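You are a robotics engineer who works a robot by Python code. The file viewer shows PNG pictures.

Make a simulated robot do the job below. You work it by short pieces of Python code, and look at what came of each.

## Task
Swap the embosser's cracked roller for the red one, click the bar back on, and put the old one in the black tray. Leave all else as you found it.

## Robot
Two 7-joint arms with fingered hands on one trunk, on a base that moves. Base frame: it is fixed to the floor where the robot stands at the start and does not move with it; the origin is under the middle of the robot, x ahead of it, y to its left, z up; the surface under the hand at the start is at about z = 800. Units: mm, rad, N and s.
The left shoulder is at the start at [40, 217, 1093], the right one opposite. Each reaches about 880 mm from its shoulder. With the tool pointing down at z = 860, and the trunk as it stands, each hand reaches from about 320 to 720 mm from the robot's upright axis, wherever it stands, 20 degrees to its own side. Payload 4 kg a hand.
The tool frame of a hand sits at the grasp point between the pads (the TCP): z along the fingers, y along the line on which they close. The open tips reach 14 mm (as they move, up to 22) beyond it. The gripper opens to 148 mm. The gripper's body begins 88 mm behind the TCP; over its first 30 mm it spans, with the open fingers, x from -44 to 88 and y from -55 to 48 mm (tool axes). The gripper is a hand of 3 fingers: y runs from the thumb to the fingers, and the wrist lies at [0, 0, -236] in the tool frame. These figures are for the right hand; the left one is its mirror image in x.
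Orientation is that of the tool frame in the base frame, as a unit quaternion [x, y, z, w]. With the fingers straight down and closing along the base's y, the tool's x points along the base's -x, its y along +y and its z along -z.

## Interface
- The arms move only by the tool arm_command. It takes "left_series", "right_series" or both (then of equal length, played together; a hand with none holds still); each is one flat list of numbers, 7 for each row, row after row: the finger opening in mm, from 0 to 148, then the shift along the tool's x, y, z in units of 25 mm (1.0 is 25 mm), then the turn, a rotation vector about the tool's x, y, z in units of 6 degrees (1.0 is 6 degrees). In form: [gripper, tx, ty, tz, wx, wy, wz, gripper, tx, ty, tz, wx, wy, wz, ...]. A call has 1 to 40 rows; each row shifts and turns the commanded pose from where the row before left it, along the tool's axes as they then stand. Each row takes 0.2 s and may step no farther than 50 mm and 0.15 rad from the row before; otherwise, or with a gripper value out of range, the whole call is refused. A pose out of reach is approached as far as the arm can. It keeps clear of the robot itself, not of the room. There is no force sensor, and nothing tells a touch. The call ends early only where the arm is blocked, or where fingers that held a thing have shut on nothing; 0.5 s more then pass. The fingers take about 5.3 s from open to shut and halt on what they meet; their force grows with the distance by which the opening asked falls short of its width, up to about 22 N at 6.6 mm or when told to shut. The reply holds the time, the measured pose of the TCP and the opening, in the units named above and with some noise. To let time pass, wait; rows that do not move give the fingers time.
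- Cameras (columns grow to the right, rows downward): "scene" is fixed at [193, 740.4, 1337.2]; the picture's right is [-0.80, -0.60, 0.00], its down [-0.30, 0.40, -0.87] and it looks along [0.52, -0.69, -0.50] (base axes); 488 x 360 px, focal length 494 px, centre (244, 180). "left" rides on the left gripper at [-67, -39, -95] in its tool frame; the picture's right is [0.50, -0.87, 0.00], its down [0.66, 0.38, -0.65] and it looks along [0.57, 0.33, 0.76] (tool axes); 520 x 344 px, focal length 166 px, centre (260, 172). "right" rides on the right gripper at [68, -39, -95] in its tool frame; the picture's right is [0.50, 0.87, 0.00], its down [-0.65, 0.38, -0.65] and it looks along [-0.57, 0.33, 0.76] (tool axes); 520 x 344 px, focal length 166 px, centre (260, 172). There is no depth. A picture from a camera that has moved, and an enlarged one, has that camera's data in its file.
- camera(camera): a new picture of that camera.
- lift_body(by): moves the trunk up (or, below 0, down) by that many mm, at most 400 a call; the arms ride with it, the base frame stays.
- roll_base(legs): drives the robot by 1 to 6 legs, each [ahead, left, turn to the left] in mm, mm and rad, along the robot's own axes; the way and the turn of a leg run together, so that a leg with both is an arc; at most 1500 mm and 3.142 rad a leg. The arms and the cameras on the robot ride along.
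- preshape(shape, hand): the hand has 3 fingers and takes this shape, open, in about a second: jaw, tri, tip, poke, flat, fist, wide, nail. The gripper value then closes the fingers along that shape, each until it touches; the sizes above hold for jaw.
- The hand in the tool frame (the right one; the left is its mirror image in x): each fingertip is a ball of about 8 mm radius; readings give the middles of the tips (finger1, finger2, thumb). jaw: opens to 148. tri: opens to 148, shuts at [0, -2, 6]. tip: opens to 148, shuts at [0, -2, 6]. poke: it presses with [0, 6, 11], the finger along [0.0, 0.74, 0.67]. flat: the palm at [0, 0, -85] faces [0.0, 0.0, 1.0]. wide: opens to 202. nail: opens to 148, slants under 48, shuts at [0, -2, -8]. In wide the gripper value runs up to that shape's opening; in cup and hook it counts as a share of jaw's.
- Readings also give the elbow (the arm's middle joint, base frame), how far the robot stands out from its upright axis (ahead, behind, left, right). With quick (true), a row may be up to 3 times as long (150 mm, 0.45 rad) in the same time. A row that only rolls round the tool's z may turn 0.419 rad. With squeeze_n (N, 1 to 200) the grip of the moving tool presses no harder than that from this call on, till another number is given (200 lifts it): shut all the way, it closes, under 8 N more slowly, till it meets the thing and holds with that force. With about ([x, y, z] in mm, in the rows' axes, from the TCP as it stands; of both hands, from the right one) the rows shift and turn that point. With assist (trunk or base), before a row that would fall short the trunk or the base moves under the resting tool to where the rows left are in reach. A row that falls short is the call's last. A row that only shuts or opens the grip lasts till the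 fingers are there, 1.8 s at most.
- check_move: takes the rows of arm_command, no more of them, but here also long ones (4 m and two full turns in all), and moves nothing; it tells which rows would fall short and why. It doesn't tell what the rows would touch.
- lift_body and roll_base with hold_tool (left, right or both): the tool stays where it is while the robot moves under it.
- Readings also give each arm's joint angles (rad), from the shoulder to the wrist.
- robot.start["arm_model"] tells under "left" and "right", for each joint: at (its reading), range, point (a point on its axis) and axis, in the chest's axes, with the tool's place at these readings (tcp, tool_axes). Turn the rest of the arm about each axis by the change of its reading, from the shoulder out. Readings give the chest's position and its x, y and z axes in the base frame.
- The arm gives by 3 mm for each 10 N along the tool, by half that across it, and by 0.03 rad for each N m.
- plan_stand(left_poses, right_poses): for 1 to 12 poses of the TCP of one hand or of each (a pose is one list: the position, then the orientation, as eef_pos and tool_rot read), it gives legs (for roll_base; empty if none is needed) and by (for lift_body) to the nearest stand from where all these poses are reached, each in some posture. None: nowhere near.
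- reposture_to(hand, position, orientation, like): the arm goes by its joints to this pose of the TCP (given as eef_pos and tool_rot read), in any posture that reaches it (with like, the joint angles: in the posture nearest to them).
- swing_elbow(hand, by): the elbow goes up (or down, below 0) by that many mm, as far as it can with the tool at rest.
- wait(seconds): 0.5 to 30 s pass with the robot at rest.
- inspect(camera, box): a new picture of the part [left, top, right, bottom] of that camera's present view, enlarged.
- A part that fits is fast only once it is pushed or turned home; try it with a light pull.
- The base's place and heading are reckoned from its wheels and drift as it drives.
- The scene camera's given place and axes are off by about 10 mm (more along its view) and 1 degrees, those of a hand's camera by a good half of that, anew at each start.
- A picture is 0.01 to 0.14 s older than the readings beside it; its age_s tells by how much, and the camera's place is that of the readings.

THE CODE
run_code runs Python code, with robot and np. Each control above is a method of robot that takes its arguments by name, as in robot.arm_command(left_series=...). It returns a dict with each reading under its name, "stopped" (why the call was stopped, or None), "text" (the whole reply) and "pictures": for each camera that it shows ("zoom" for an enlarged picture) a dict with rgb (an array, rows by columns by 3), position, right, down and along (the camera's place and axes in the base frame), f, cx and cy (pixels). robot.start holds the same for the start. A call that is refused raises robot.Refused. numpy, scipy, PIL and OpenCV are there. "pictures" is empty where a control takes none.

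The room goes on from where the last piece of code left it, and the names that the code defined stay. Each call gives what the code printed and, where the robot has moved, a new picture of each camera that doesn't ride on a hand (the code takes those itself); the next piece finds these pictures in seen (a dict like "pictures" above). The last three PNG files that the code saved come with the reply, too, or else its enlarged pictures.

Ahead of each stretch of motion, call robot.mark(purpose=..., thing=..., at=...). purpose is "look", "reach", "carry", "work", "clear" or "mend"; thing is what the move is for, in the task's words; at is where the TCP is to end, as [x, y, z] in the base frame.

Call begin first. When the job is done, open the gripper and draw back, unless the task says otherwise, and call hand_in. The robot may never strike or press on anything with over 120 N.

Request:
begin()

```text
The code runs in /workdir/runs/start0.
time: 0.0
left_eef_pos: [367.3, 339.3, 1066.5]
left_tool_rot: [0.001, 1.0, -0.001, -0.001]
left_width: 147.9
left_shape: jaw
left_fingertips: [[-71.4, 41.5, 5.3], [71.5, 41.1, 6.1], [0.6, -82.2, 6.6]]
left_joint angles: [-0.192, 2.353, 0.367, 2.002, -1.307, 1.602, -1.477]
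left_elbow: [119.4, 468.8, 1348.0]
right_eef_pos: [452.6, 11.2, 1078.8]
right_tool_rot: [0.0, 1.0, 0.001, -0.002]
right_width: 147.8
right_shape: jaw
right_fingertips: [[70.5, 40.9, 6.3], [-70.5, 40.3, 6.2], [-0.3, -81.8, 5.6]]
right_joint angles: [2.082, 0.176, -1.585, 1.489, -1.778, 2.075, 2.204]
right_elbow: [360.6, -249.2, 1273.6]
trunk travel left (down, up): [-263.0, 243.0]
robot x, y, heading: [-4.2, 1.2, 0.001]
stands out: [535.0, 276.0, 551.0, 309.0]
chest position: [3.4, 1.6, 1092.5]
chest axes: [[1.0, 0.0, -0.0038], [0.0, 1.0, -0.0015], [0.0038, 0.0015, 1.0]]
at 0 s; pictures: scene
```

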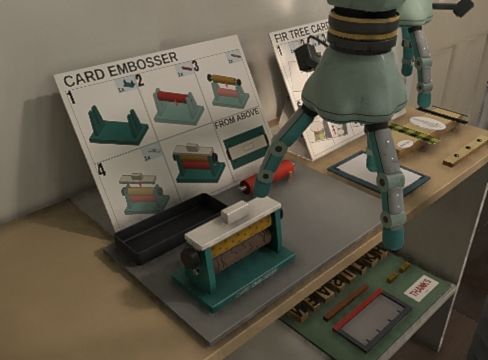

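```python
from PIL import Image
import json
print(robot.start.keys())
print(robot.start['text'])
def save(p,name,scale=1):
    im=Image.fromarray(np.asarray(p['rgb']).astype(np.uint8))
    if scale!=1: im=im.resize((int(im.width*scale),int(im.height*scale)),Image.LANCZOS)
    im.save(name)
r=robot.inspect(camera='scene',box=[50,30,280,230]); z1=r['pictures']['zoom']; save(z1,'z1.png'); print({k:v for k,v in z1.items() if k!='rgb'}, z1['rgb'].shape)
r=robot.inspect(camera='scene',box=[160,180,310,320]); z2=r['pictures']['zoom']; save(z2,'z2.png')
r=robot.camera(camera='left'); L0=r['pictures']['left']; save(L0,'L0.png',2)
print({k:v for k,v in L0.items() if k!='rgb'})
```

```text
dict_keys(['stopped', 'text', 'time', 'left_eef_pos', 'left_tool_rot', 'left_width', 'left_shape', 'left_fingertips', 'left_joint angles', 'left_elbow', 'right_eef_pos', 'right_tool_rot', 'right_width', 'right_shape', 'right_fingertips', 'right_joint angles', 'right_elbow', 'trunk travel left (down, up)', 'robot x, y, heading', 'stands out', 'chest position', 'chest axes', 'pictures', 'arm_model'])
time: 0.0
left_eef_pos: [367.3, 339.3, 1066.5]
left_tool_rot: [0.001, 1.0, -0.001, -0.001]
left_width: 147.9
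left_shape: jaw
left_fingertips: [[-71.4, 41.5, 5.3], [71.5, 41.1, 6.1], [0.6, -82.2, 6.6]]
left_joint angles: [-0.192, 2.353, 0.367, 2.002, -1.307, 1.602, -1.477]
left_elbow: [119.4, 468.8, 1348.0]
right_eef_pos: [452.6, 11.2, 1078.8]
right_tool_rot: [0.0, 1.0, 0.001, -0.002]
right_width: 147.8
right_shape: jaw
right_fingertips: [[70.5, 40.9, 6.3], [-70.5, 40.3, 6.2], [-0.3, -81.8, 5.6]]
right_joint angles: [2.082, 0.176, -1.585, 1.489, -1.778, 2.075, 2.204]
right_elbow: [360.6, -249.2, 1273.6]
trunk travel left (down, up): [-263.0, 243.0]
robot x, y, heading: [-4.2, 1.2, 0.001]
stands out: [535.0, 276.0, 551.0, 309.0]
chest position: [3.4, 1.6, 1092.5]
chest axes: [[1.0, 0.0, -0.0038], [0.0, 1.0, -0.0015], [0.0038, 0.0015, 1.0]]
{'position': array([ 193. ,  740.4, 1337.2]), 'right': array([-0.7978, -0.6029,  0.    ]), 'down': array([-0.3002,  0.3973, -0.8672]), 'along': array([ 0.5228, -0.6919, -0.498 ]), 'f': 890.2, 'cx': 386.2, 'cy': 270.0, 'age_s': 0.019} (360, 488, 3)
{'position': array([ 436.3,  301. , 1162.4]), 'right': array([-0.4984, -0.867 ,  0.0012]), 'down': array([-0.6557,  0.3777,  0.6537]), 'along': array([-0.5673,  0.325 , -0.7567]), 'f': 166.0, 'cx': 260.0, 'cy': 172.0, 'age_s': 0.024}
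at 0 s; pictures: z1.png, z2.png, L0.png
```

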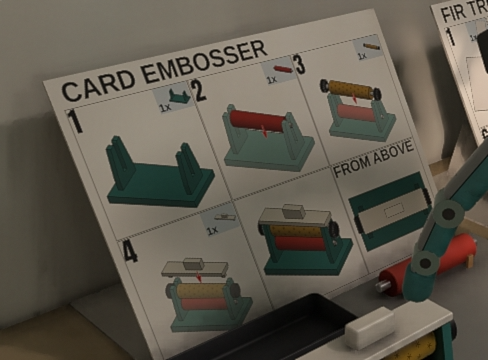

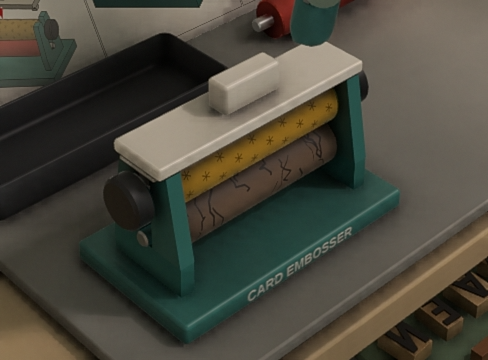

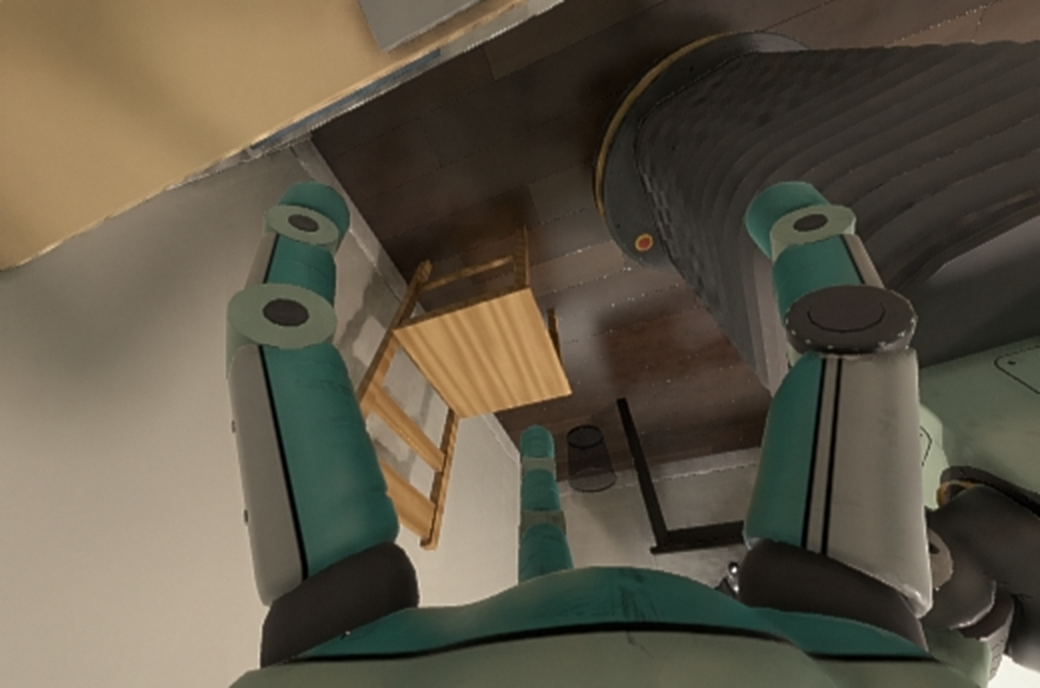

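```python
r=robot.camera(camera='right'); R0=r['pictures']['right']; save(R0,'R0.png',2)
print({k:v for k,v in R0.items() if k!='rgb'})
r=robot.inspect(camera='scene',box=[130,45,260,140]); z=r['pictures']['zoom']; save(z,'z1.png',2)
r=robot.inspect(camera='scene',box=[100,125,275,230]); z=r['pictures']['zoom']; save(z,'z2.png',2)
print(robot.start['arm_model'])
```

```text
{'position': array([ 385.1,  -27.8, 1172.9]), 'right': array([-0.5001,  0.8659,  0.0023]), 'down': array([0.657 , 0.3778, 0.6525]), 'along': array([ 0.564 ,  0.3279, -0.7578]), 'f': 166.0, 'cx': 260.0, 'cy': 172.0, 'age_s': 0.023}
{'left': {'at': [-0.19251, 2.35323, 0.36669, 2.00137, -1.3076, 1.60239, -1.47725], 'range': [[-1.15192, 2.96706], [-0.40143, 2.56563], [-2.56563, 2.56563], [0.03491, 2.51327], [-2.86234, 2.86234], [-2.86234, 2.86234], [-3.00197, 3.00197]], 'point': [[35.8, 144.8, 1.2], [35.8, 215.0, 1.3], [50.3, 292.6, 77.3], [113.2, 466.0, 256.8], [201.9, 435.5, 256.9], [357.0, 336.3, 215.0], [357.4, 336.4, 160.0]], 'axis': [[0.0, -1.0, -0.0015], [0.9822, 0.0003, -0.1876], [-0.1323, -0.7082, -0.6935], [0.2279, 0.6591, -0.7166], [-0.8214, 0.5254, 0.2219], [0.0776, 0.8612, 0.5023], [-0.0067, -0.0019, 1.0]], 'slides': [False, False, False, False, False, False, False], 'tcp': [358.6, 336.7, -20.7], 'tool_axes': [[-1.0, 0.0001, -0.0067], [0.0001, 1.0, 0.0019], [0.0067, 0.0019, -1.0]]}, 'right': {'at': [2.08253, 0.17628, -1.58511, 1.48824, -1.77797, 2.0745, 2.20487], 'range': [[-1.15192, 2.96706], [-0.40143, 2.56563], [-2.56563, 2.56563], [0.03491, 2.51327], [-2.86234, 2.86234], [-2.86234, 2.86234], [-3.00197, 3.00197]], 'point': [[35.8, -148.0, 0.7], [35.8, -218.1, 0.6], [129.7, -237.4, 53.8], [353.5, -252.9, 180.1], [399.2, -174.7, 204.7], [442.6, 7.8, 226.4], [442.9, 8.0, 171.4]], 'axis': [[0.0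, -1.0, -0.0015], [0.493, 0.0013, -0.87], [0.8566, -0.1761, 0.4851], [-0.4907, 0.0128, 0.8712], [0.2297, 0.9664, 0.1152], [-0.5099, 0.6986, -0.502], [0.0064, 0.0021, -1.0]], 'slides': [False, False, False, False, False, False, False], 'tcp': [444.1, 8.3, -9.3], 'tool_axes': [[-1.0, -0.0002, -0.0064], [-0.0002, 1.0, 0.0021], [0.0064, 0.0021, -1.0]]}}
at 0 s; pictures: R0.png, z1.png, z2.png
```

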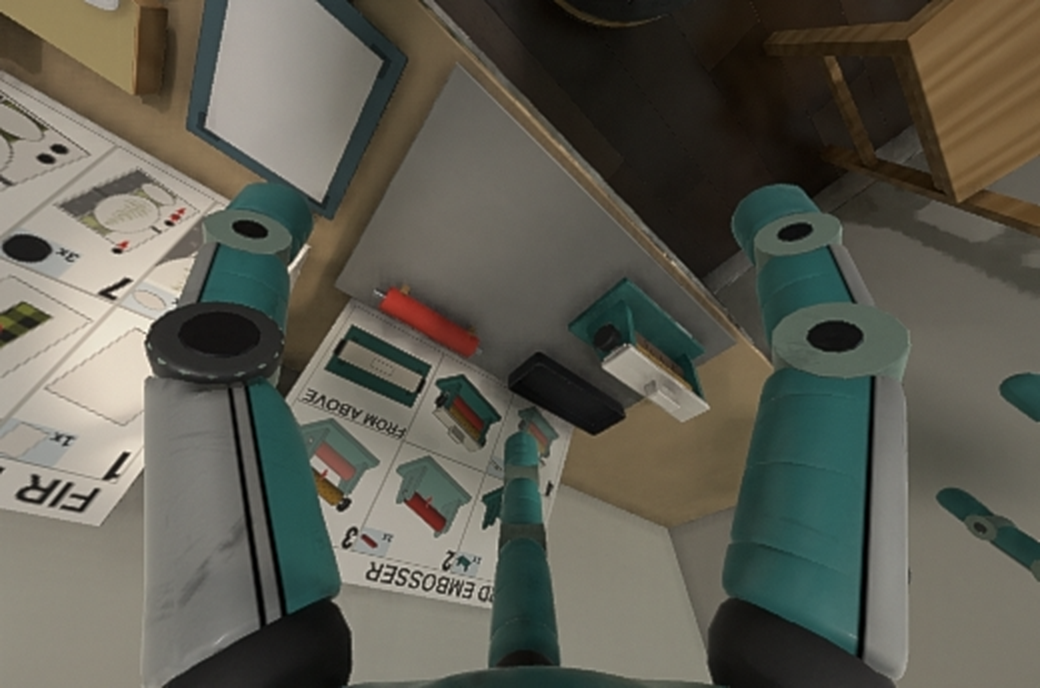

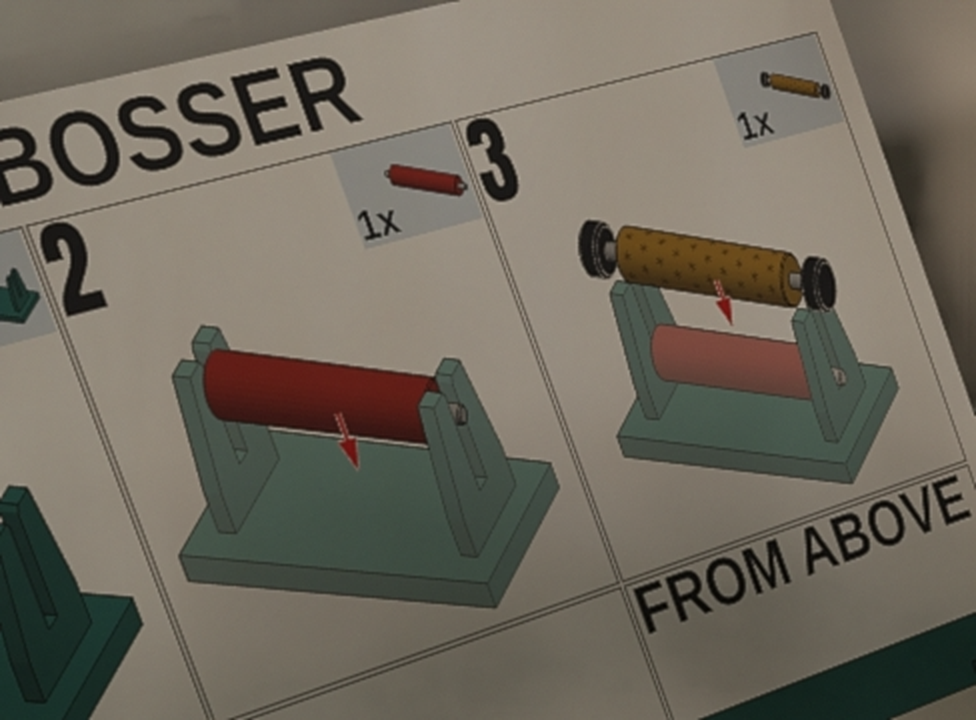

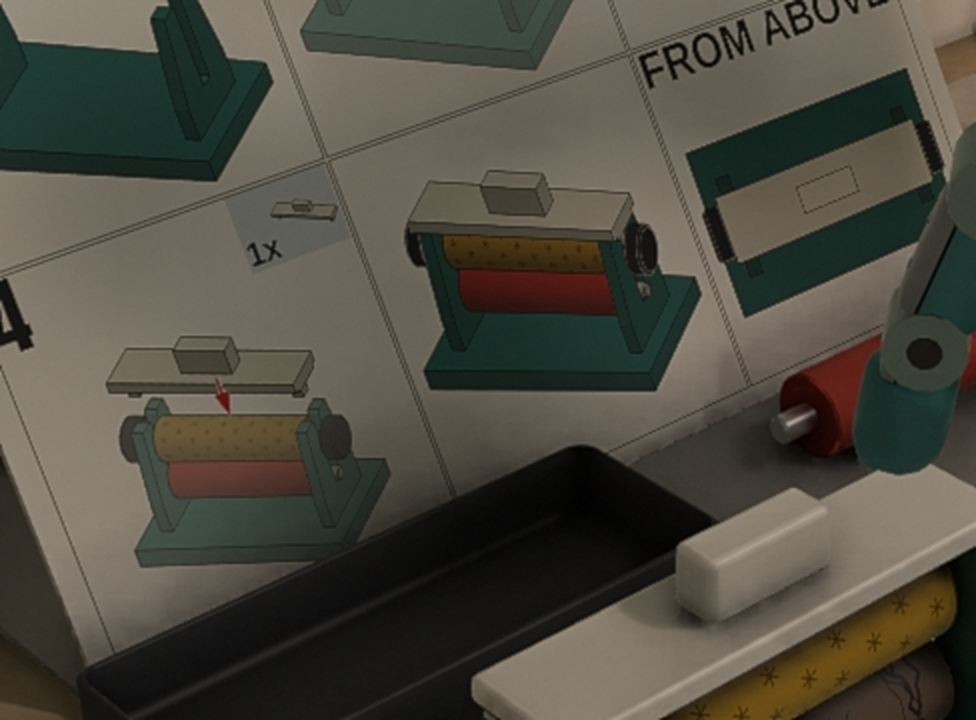

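```python
def zoom(cam,box,name,scale=2):
    r=robot.inspect(camera=cam,box=box); z=r['pictures']['zoom']; save(z,name,scale); z['scale']=scale
    return z
S1=zoom('scene',[160,185,310,315],'z1.png')
R1=zoom('right',[270,130,370,220],'z2.png')
R2=zoom('right',[175,130,320,225],'z3.png')
for z in (S1,R1,R2): print({k:v for k,v in z.items() if k!='rgb'}, z['rgb'].shape)
```

```text
{'position': array([ 193. ,  740.4, 1337.2]), 'right': array([-0.7978, -0.6029,  0.    ]), 'down': array([-0.3002,  0.3973, -0.8672]), 'along': array([ 0.5228, -0.6919, -0.498 ]), 'f': 1369.5, 'cx': 268.9, 'cy': -13.8, 'age_s': 0.019, 'scale': 2} (360, 488, 3)
{'position': array([ 385.1,  -27.8, 1172.9]), 'right': array([-0.5001,  0.8659,  0.0023]), 'down': array([0.657 , 0.3778, 0.6525]), 'along': array([ 0.564 ,  0.3279, -0.7578]), 'f': 634.5, 'cx': 30.7, 'cy': 160.5, 'age_s': 0.023, 'scale': 2} (344, 520, 3)
{'position': array([ 385.1,  -27.8, 1172.9]), 'right': array([-0.5001,  0.8659,  0.0023]), 'down': array([0.657 , 0.3778, 0.6525]), 'along': array([ 0.564 ,  0.3279, -0.7578]), 'f': 595.3, 'cx': 304.8, 'cy': 152.3, 'age_s': 0.023, 'scale': 2} (344, 520, 3)
at 0 s; pictures: z1.png, z2.png, z3.png
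```

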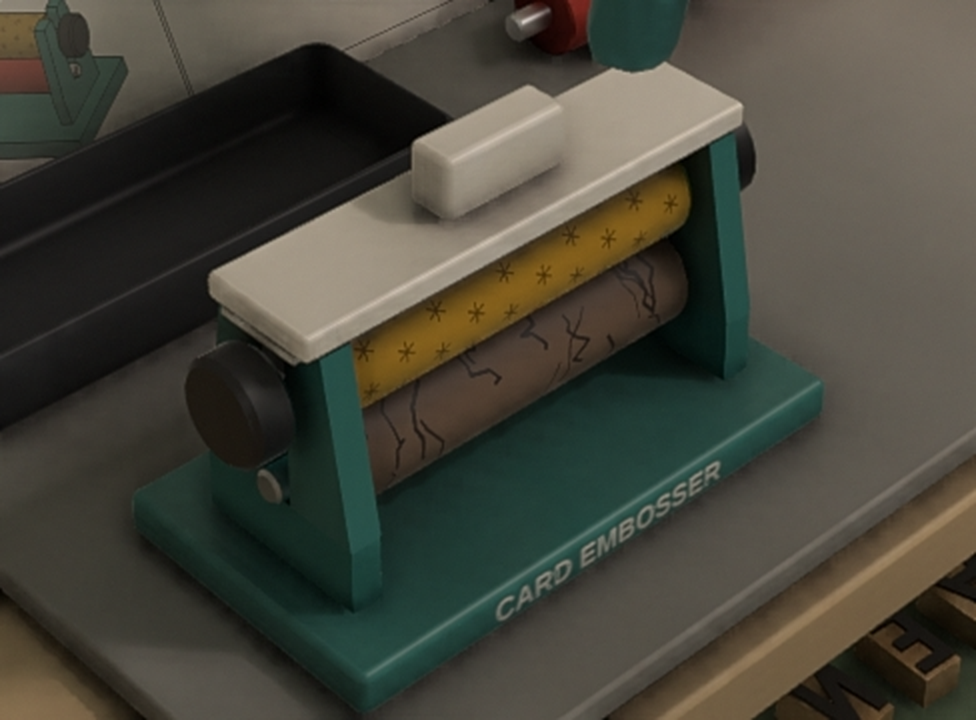

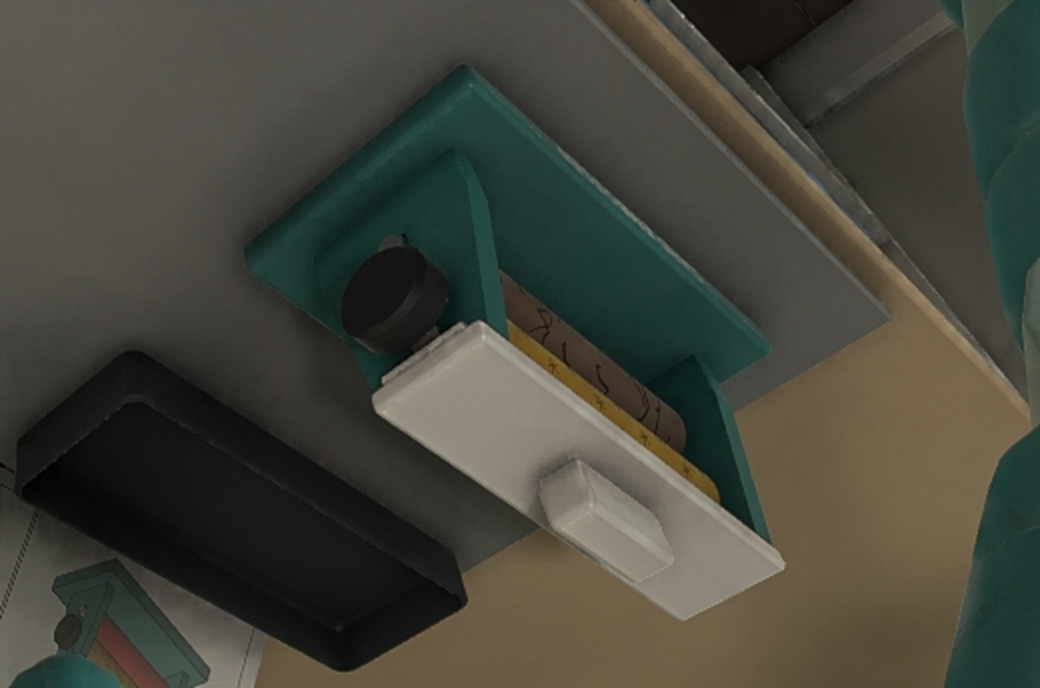

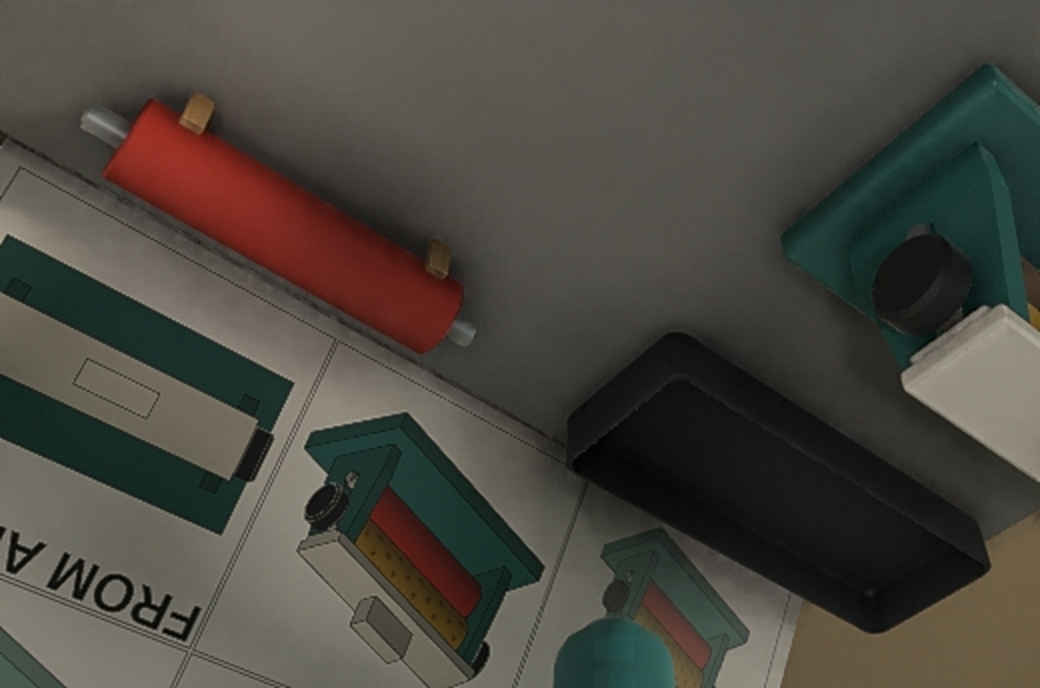

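```python
np.set_printoptions(precision=1,suppress=True)
def ray(p,uv):
    s=p.get('scale',1)
    u,v=uv[0]/s,uv[1]/s
    d=np.array(p['along'])+np.array(p['right'])*(u-p['cx'])/p['f']+np.array(p['down'])*(v-p['cy'])/p['f']
    return np.array(p['position'],float),d/np.linalg.norm(d)
def tri(*obs):
    A=np.zeros((3,3));b=np.zeros(3);rs=[]
    for p,uv in obs:
        o,d=ray(p,uv);M=np.eye(3)-np.outer(d,d);A+=M;b+=M@o;rs.append((o,M))
    x=np.linalg.solve(A,b)
    return x,[round(float(np.linalg.norm(M@(x-o))),1) for o,M in rs]
def onz(p,uv,z):
    o,d=ray(p,uv);return o+d*(z-o[2])/d[2]
def proj(p,X):
    X=np.array(X,float)-p['position'];s=p.get('scale',1)
    zz=X@np.array(p['along'])
    return np.stack([(X@np.array(p['right']))/zz*p['f']+p['cx'],(X@np.array(p['down']))/zz*p['f']+p['cy']],-1)*s
pairs={'bar++':((210,275),(683,620)),'bar-+':((303,340),(783,567)),'bar--':((742,105),(482,333)),
'base-+':((365,676),(770,351)),'base--':((822,383),(470,80)),
'h++':((413,143),(638,583)),'h-+':((447,163),(672,560)),'h--':((562,104),(592,503)),'h+-':((528,85),(555,531))}
for k,(a,b) in pairs.items(): print(k,*tri((S1,a),(R1,b)))
S2=zoom('scene',[100,150,310,280],'z1.png')
S3=zoom('scene',[225,140,315,210],'z2.png')
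S4=zoom('scene',[170,225,230,300],'z3.png')
```

```text
bar++ [596.3 337.3 916.8] [7.8, 7.8]
bar-+ [559.6 342.8 916.8] [7.7, 7.7]
bar-- [531.8 187.2 917.3] [8.0, 8.0]
base-+ [531.6 355.2 831.6] [7.8, 7.8]
base-- [501.5 182.9 831.4] [8.4, 8.4]
h++ [573.8 282.2 937.2] [7.8, 7.8]
h-+ [561.3 283.3 936.6] [7.8, 7.8]
h-- [554.2 242.9 937. ] [7.8, 7.8]
h+- [567.4 241.5 937.7] [7.2, 7.2]
at 0 s; pictures: z1.png, z2.png, z3.png
```

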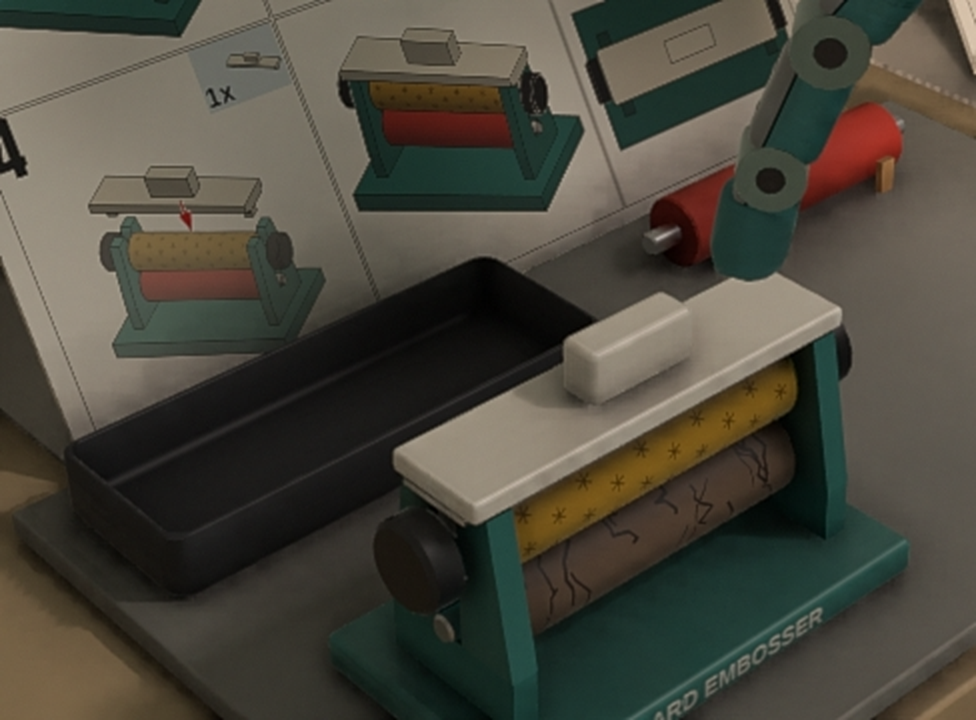

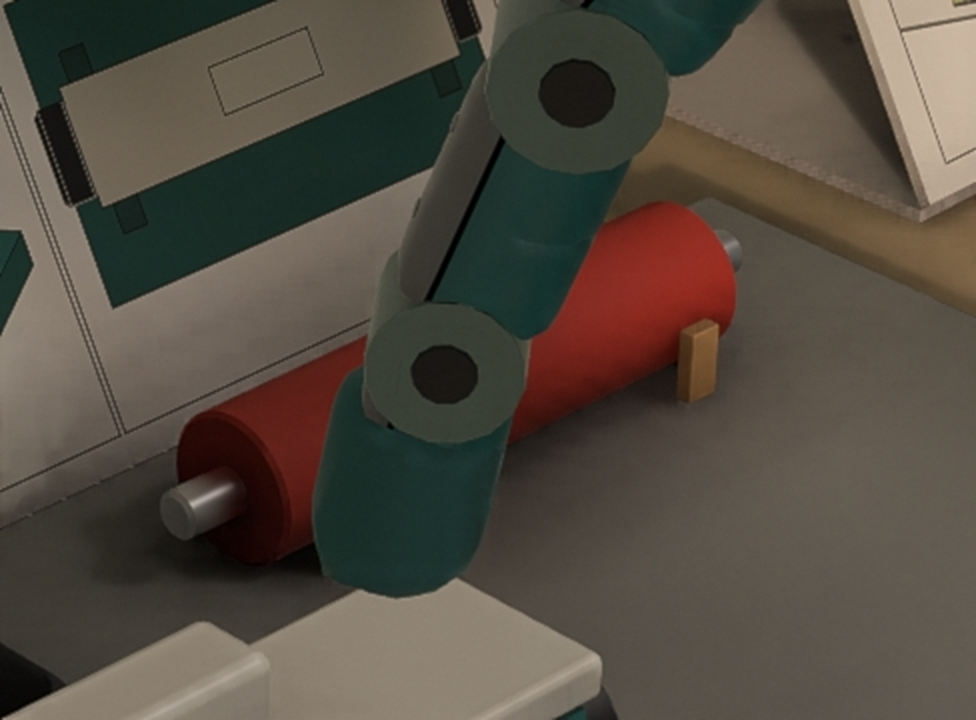

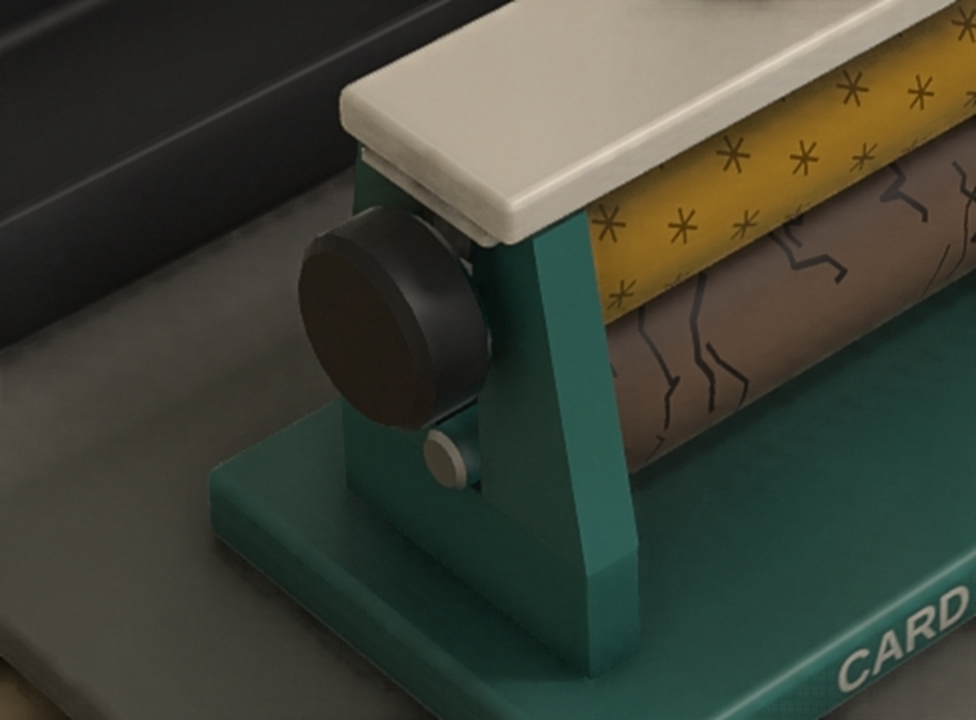

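```python
from scipy.spatial.transform import Rotation as Rot
from PIL import ImageDraw
st=robot.start
def tips(r,h):
    return Rot.from_quat(r[h+'_tool_rot']).apply(np.array(r[h+'_fingertips']))+np.array(r[h+'_eef_pos'])
S0=st['pictures']['scene']
print(proj(S0,tips(st,'left')),proj(S0,tips(st,'right')))
print(proj(R0,tips(st,'left')),proj(R0,tips(st,'right')))
def overlay(p,name,pts=[],lines=[],rad=None):
    s=p.get('scale',1)
    im=Image.fromarray(np.asarray(p['rgb']).astype(np.uint8))
    im=im.resize((int(im.width*s),int(im.height*s)),Image.LANCZOS)
    d=ImageDraw.Draw(im)
    for X in pts:
        u,v=proj(p,X)
        d.line([u-4,v,u+4,v],fill=(255,0,255));d.line([u,v-4,u,v+4],fill=(255,0,255))
        if rad:
            rr=rad*p['f']*s/((np.array(X)-p['position'])@p['along'])
            if rr>0: d.ellipse([u-rr,v-rr,u+rr,v+rr],outline=(255,255,0))
    for l in lines:
        uv=proj(p,np.array(l)); d.line([tuple(x) for x in uv],fill=(0,255,0))
    im.save(name)
S5=zoom('scene',[240,130,420,260],'z1.png'); overlay(S5,'z1.png',list(tips(st,'left'))+list(tips(st,'right')),rad=8)
S6=zoom('scene',[360,40,470,125],'z2.png'); overlay(S6,'z2.png',list(tips(st,'left'))+list(tips(st,'right')),rad=8)
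R0['scale']=2; L0['scale']=2
overlay(R0,'z3.png',list(tips(st,'left'))+list(tips(st,'right')),rad=8)
```

```text
[[264.  201.9]
 [395.4 254.2]
 [378.3 176.7]] [[428.8 109.3]
 [340.2  89.4]
 [412.1  77.9]]
[[477.7 249.7]
 [651.4 193.9]
 [512.  193.5]] [[376.6 110.7]
 [259.5 222.8]
 [141.7 110.8]]
at 0 s; pictures: z1.png, z2.png, z3.png
```

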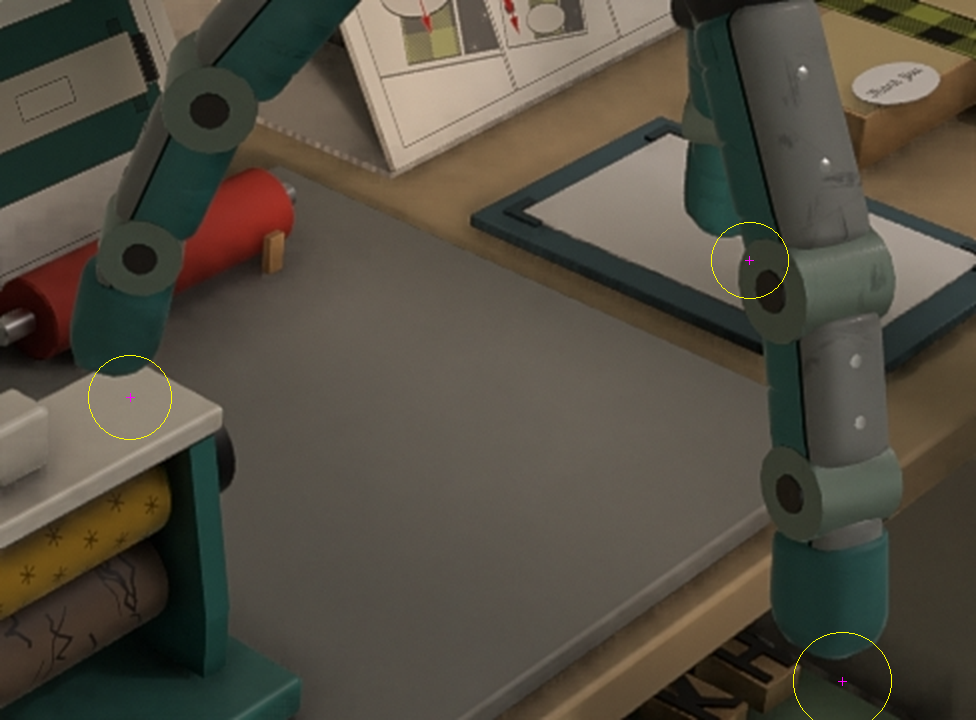

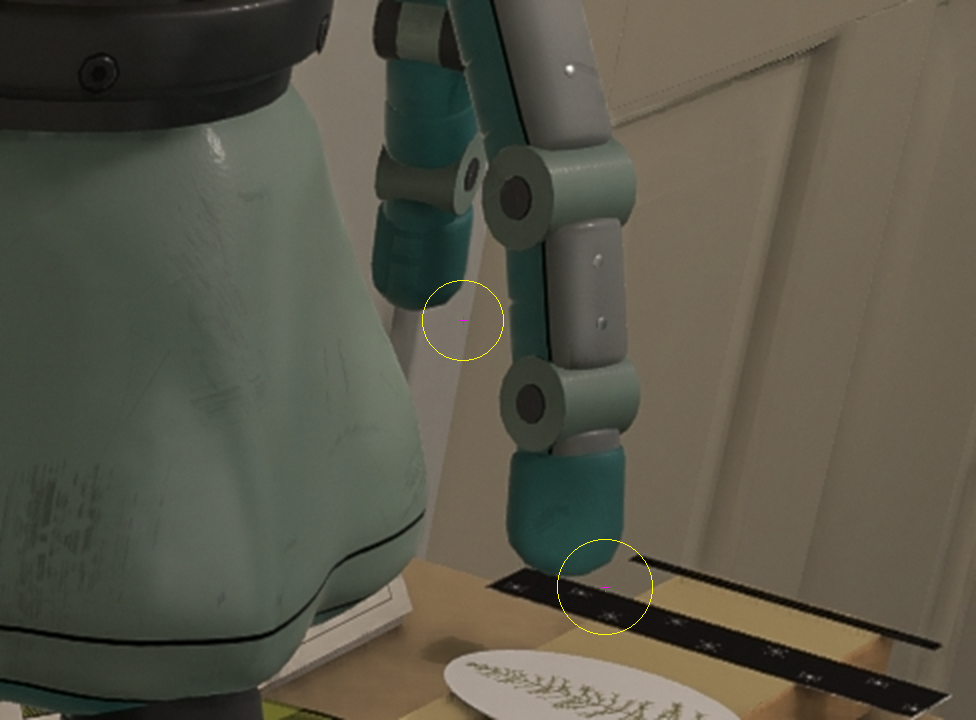

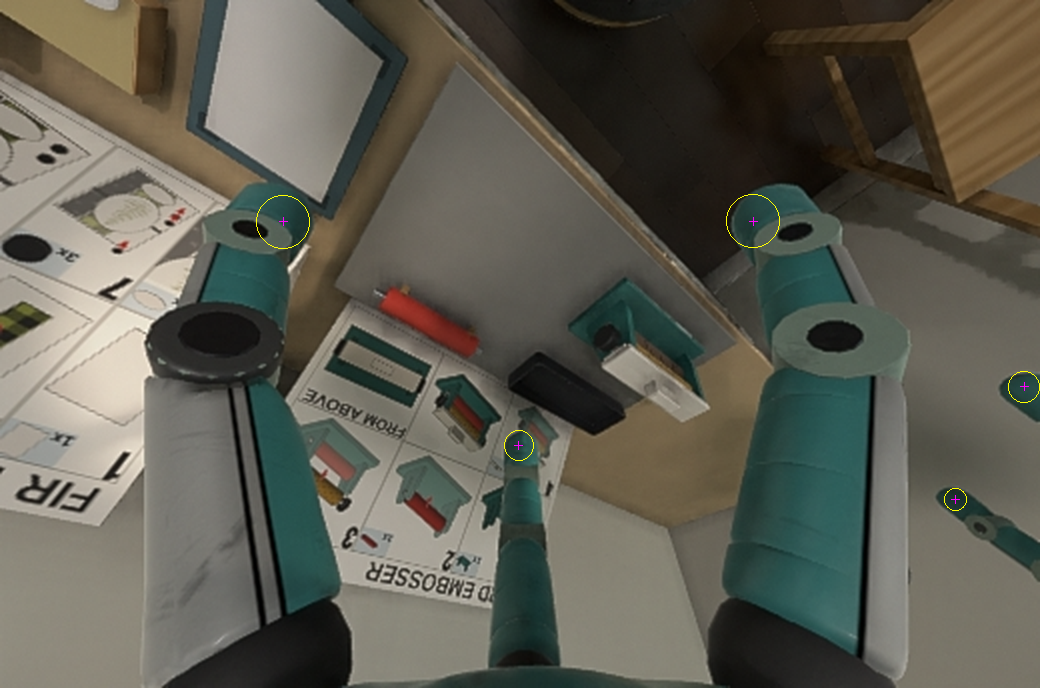

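```python
R3=zoom('right',[80,0,260,160],'z1.png')
L1=zoom('left',[110,0,300,110],'z2.png')
R4=zoom('right',[440,170,520,280],'z3.png')
```

```text
at 0 s; pictures: z1.png, z2.png, z3.png
```

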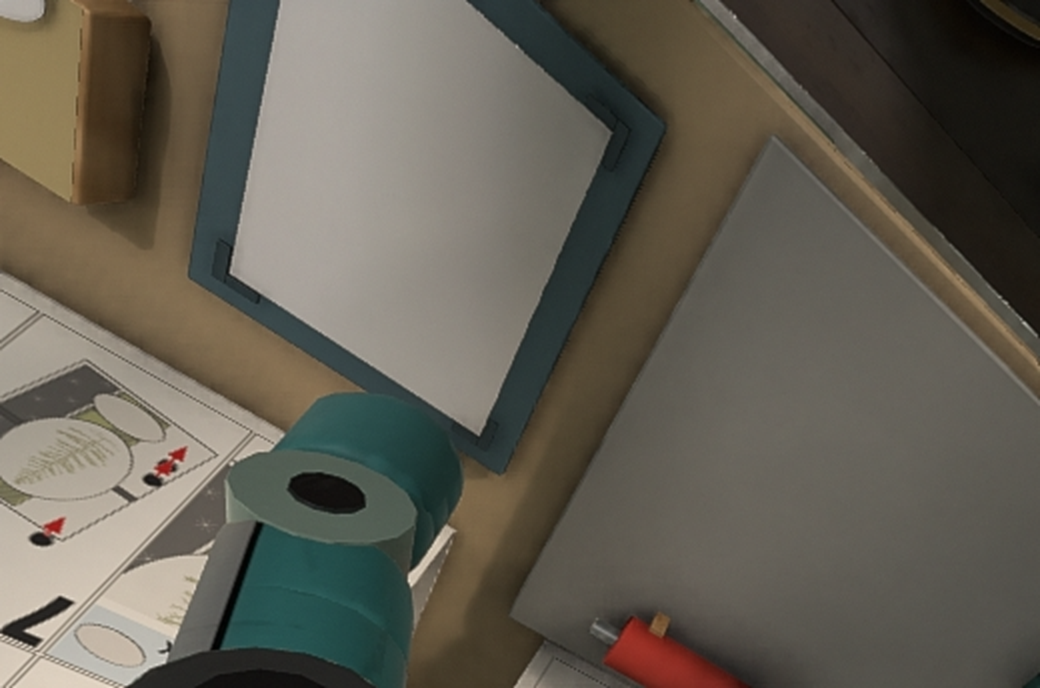

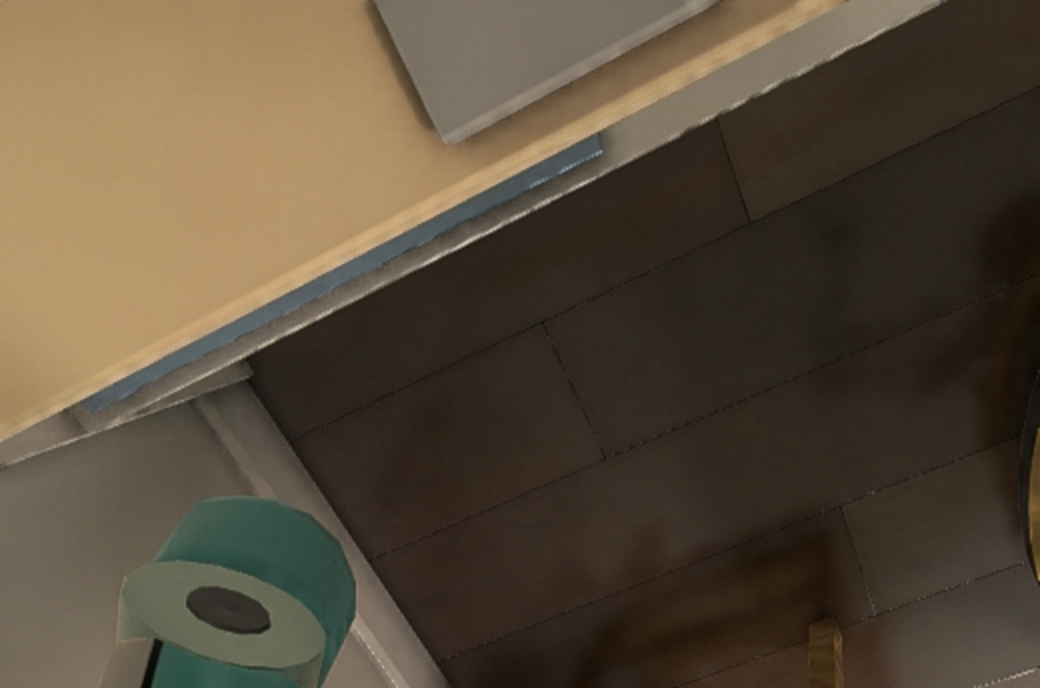

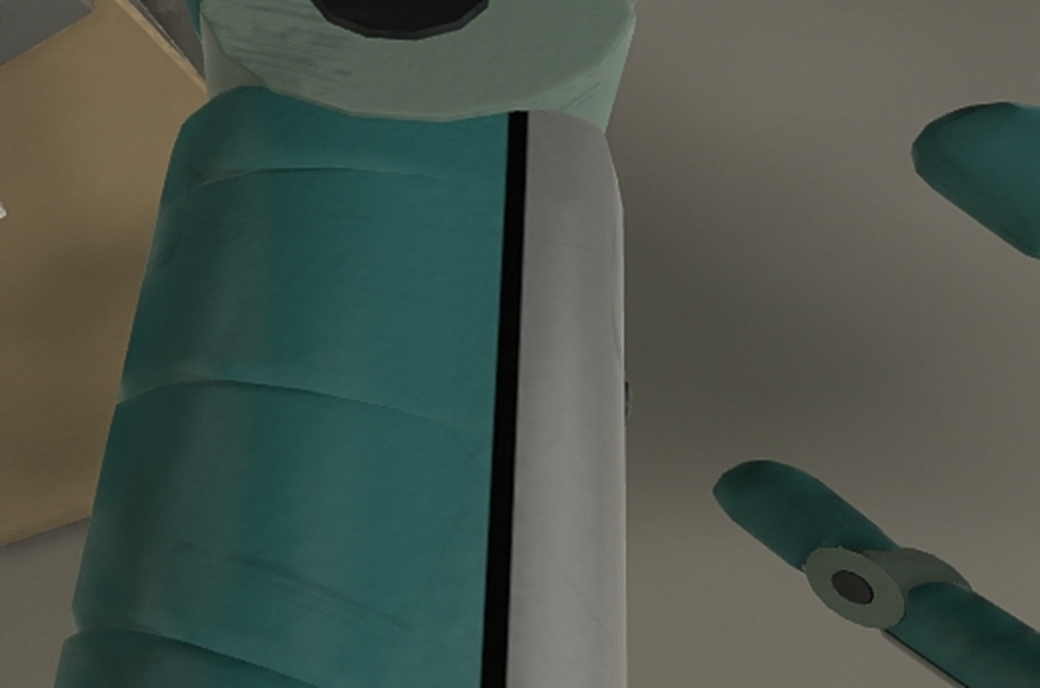

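```python
S7=zoom('scene',[280,120,450,220],'z1.png')
S8=zoom('scene',[90,230,270,360],'z2.png')
R5=zoom('right',[130,140,310,320],'z3.png')
```

```text
at 0 s; pictures: z1.png, z2.png, z3.png
```

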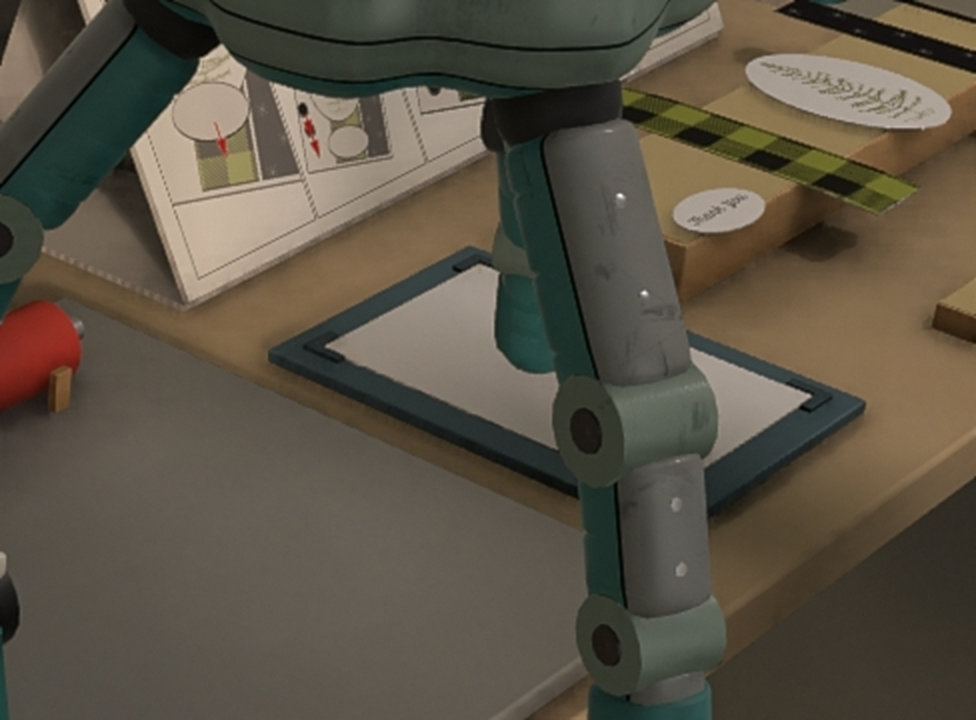

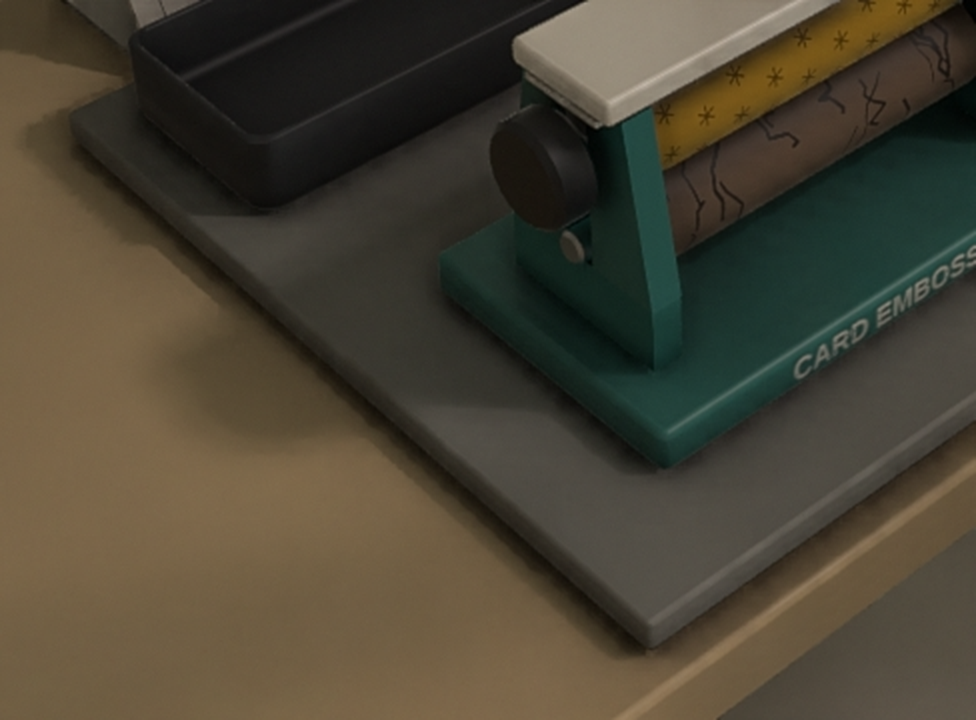

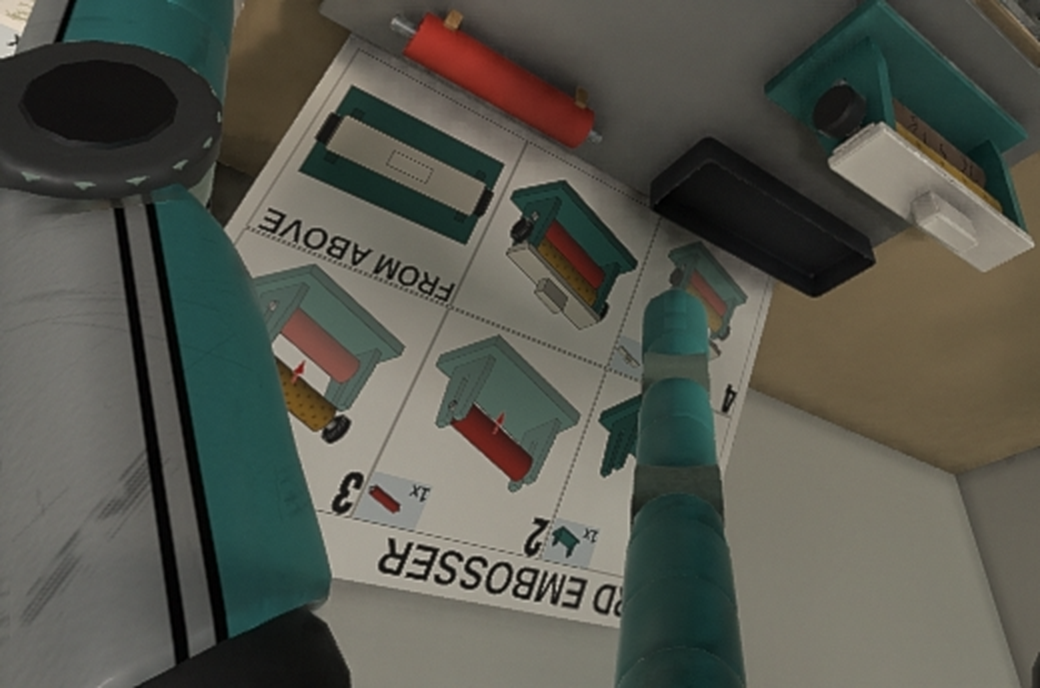

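```python
from scipy.optimize import least_squares
S9=zoom('scene',[50,30,280,230],'z1.png')
for p in (S0,S1,S2,S3,S4,S5,S6,S7,S8,S9): p['cam']='scene'
for p in (R0,R1,R2,R3,R4,R5): p['cam']='right'
for p in (L0,L1): p['cam']='left'
CAL={'scene':np.zeros(6),'left':np.zeros(6),'right':np.zeros(6)}
def cor(p,cal=None):
    c=(cal or CAL)[p['cam']]
    M=np.stack([p['right'],p['down'],p['along']],1)
    U,_,Vt=np.linalg.svd(M); M=U@Vt
    M2=M@Rot.from_rotvec(c[3:]).as_matrix()
    q=dict(p); q['position']=np.array(p['position'])+M@c[:3]; q['right'],q['down'],q['along']=M2.T
    return q
OBS={k:[(S1,a),(R1,b)] for k,(a,b) in pairs.items()}
OBS['mat-+']=[(S8,(651,627)),(R1,(888,319)),(L1,(445,135))]
OBS['fr++']=[(S7,(269,352)),(R3,(501,474))]
OBS['fr+-']=[(S7,(470,246)),(R3,(189,276))]
OBS['fir']=[(S7,(187,303)),(R3,(452,531))]
OBS['chock']=[(S3,(699,327)),(R2,(194,122))]
OBS['redax+']=[(S3,(177,515)),(R2,(470,337))]
OBS['c1']=[(S9,(444,408)),(R5,(606,369))]
OBS['c2']=[(S9,(658,334)),(R5,(452,308))]
TL=tips(st,'left');TR=tips(st,'right')
KNOWN=[(S5,(118,333),TL[0]),(S5,(832,608),TL[1]),(S5,(722,198),TL[2]),(S6,(568,527),TR[0]),(S6,(420,269),TR[2]),(R4,(765,497),TL[0]),(R4,(985,157),TL[2])]
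def solve(OBS,KNOWN,extra=None,verbose=True):
    names=list(OBS); cams=['scene','left','right']
    X0=[tri(*[(cor(p),uv) for p,uv in OBS[k]])[0] for k in names]
    def res(x):
        cal={c:x[6*i:6*i+6] for i,c in enumerate(cams)}
        P=dict(zip(names,x[18:].reshape(-1,3)))
        out=[];cache={}
        def cc(p):
            if id(p) not in cache: cache[id(p)]=cor(p,cal)
            return cache[id(p)]
        for k in names:
            for p,uv in OBS[k]:
                q=cc(p); d=(P[k]-q['position'])@q['along']
                out+=list((proj(q,P[k])-uv)/(p['f']*p.get('scale',1))*d/0.7)
        for p,uv,X in KNOWN:
            q=cc(p); d=(X-q['position'])@q['along']
            out+=list((proj(q,X)-uv)/(p['f']*p.get('scale',1))*d/1.5)
        for c in cams:
            s=1 if c=='scene' else 0.5
            out+=list(cal[c][:3]/(8*s))+list(cal[c][3:]/(0.014*s))
        if extra: out+=list(extra(P))
        return np.array(out)
    x0=np.concatenate([CAL[c] for c in cams]+X0)
    s=least_squares(res,x0,x_scale='jac',loss='soft_l1',f_scale=2)
    for i,c in enumerate(cams): CAL[c]=s.x[6*i:6*i+6]
    P=dict(zip(names,s.x[18:].reshape(-1,3)))
    if verbose:
        for c in cams: print(c,CAL[c][:3],np.round(np.degrees(CAL[c][3:]),2).tolist())
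        for k in names: print(k,P[k],tri(*[(cor(p),uv) for p,uv in OBS[k]])[1])
        print('rms',np.sqrt(np.mean(s.fun**2)))
    return P
def extra(P):
    return [(P['bar++'][2]-P['bar--'][2])/0.7,(P['bar-+'][2]-P['bar--'][2])/0.7,(P['base-+'][2]-P['base--'][2])/0.7,(P['fr++'][2]-P['fr+-'][2])/0.5,(P['mat-+'][2]-P['fr++'][2]-3)/3]
P=solve(OBS,KNOWN,extra)
```

```text
scene [-6.  12.9  1. ] [-0.03, 1.05, -0.47]
left [-5.3  1.4 -0.6] [-0.04, -0.22, -0.21]
right [0.8 1.2 1.9] [-0.17, 0.22, -0.3]
bar++ [590.3 340.2 911.8] [0.1, 0.1]
bar-+ [554.  346.2 911.8] [0.3, 0.3]
bar-- [526.6 190.1 911.8] [0.2, 0.2]
base-+ [525.7 358.8 826.4] [0.3, 0.3]
base-- [495.9 185.9 826.1] [0.3, 0.3]
h++ [568.3 285.2 932. ] [0.1, 0.1]
h-+ [555.9 286.5 931.4] [0.3, 0.3]
h-- [548.9 246.  931.8] [0.1, 0.1]
h+- [561.9 244.4 932.5] [0.6, 0.6]
mat-+ [497.4 399.7 811.7] [0.4, 0.5, 0.2]
fr++ [ 608.6 -135.3  807.6] [0.1, 0.1]
fr+- [ 586.5 -267.4  807.6] [0.0, 0.0]
fir [ 654.7 -152.9  806.5] [0.1, 0.1]
chock [643.  -36.9 830. ] [0.6, 0.6]
redax+ [683.4  85.9 829.8] [0.3, 0.3]
c1 [825.4 170.3 919.5] [0.1, 0.1]
c2 [791.6  36.5 925.8] [0.5, 0.5]
rms 0.457513103179127
at 0 s; pictures: z1.png
```

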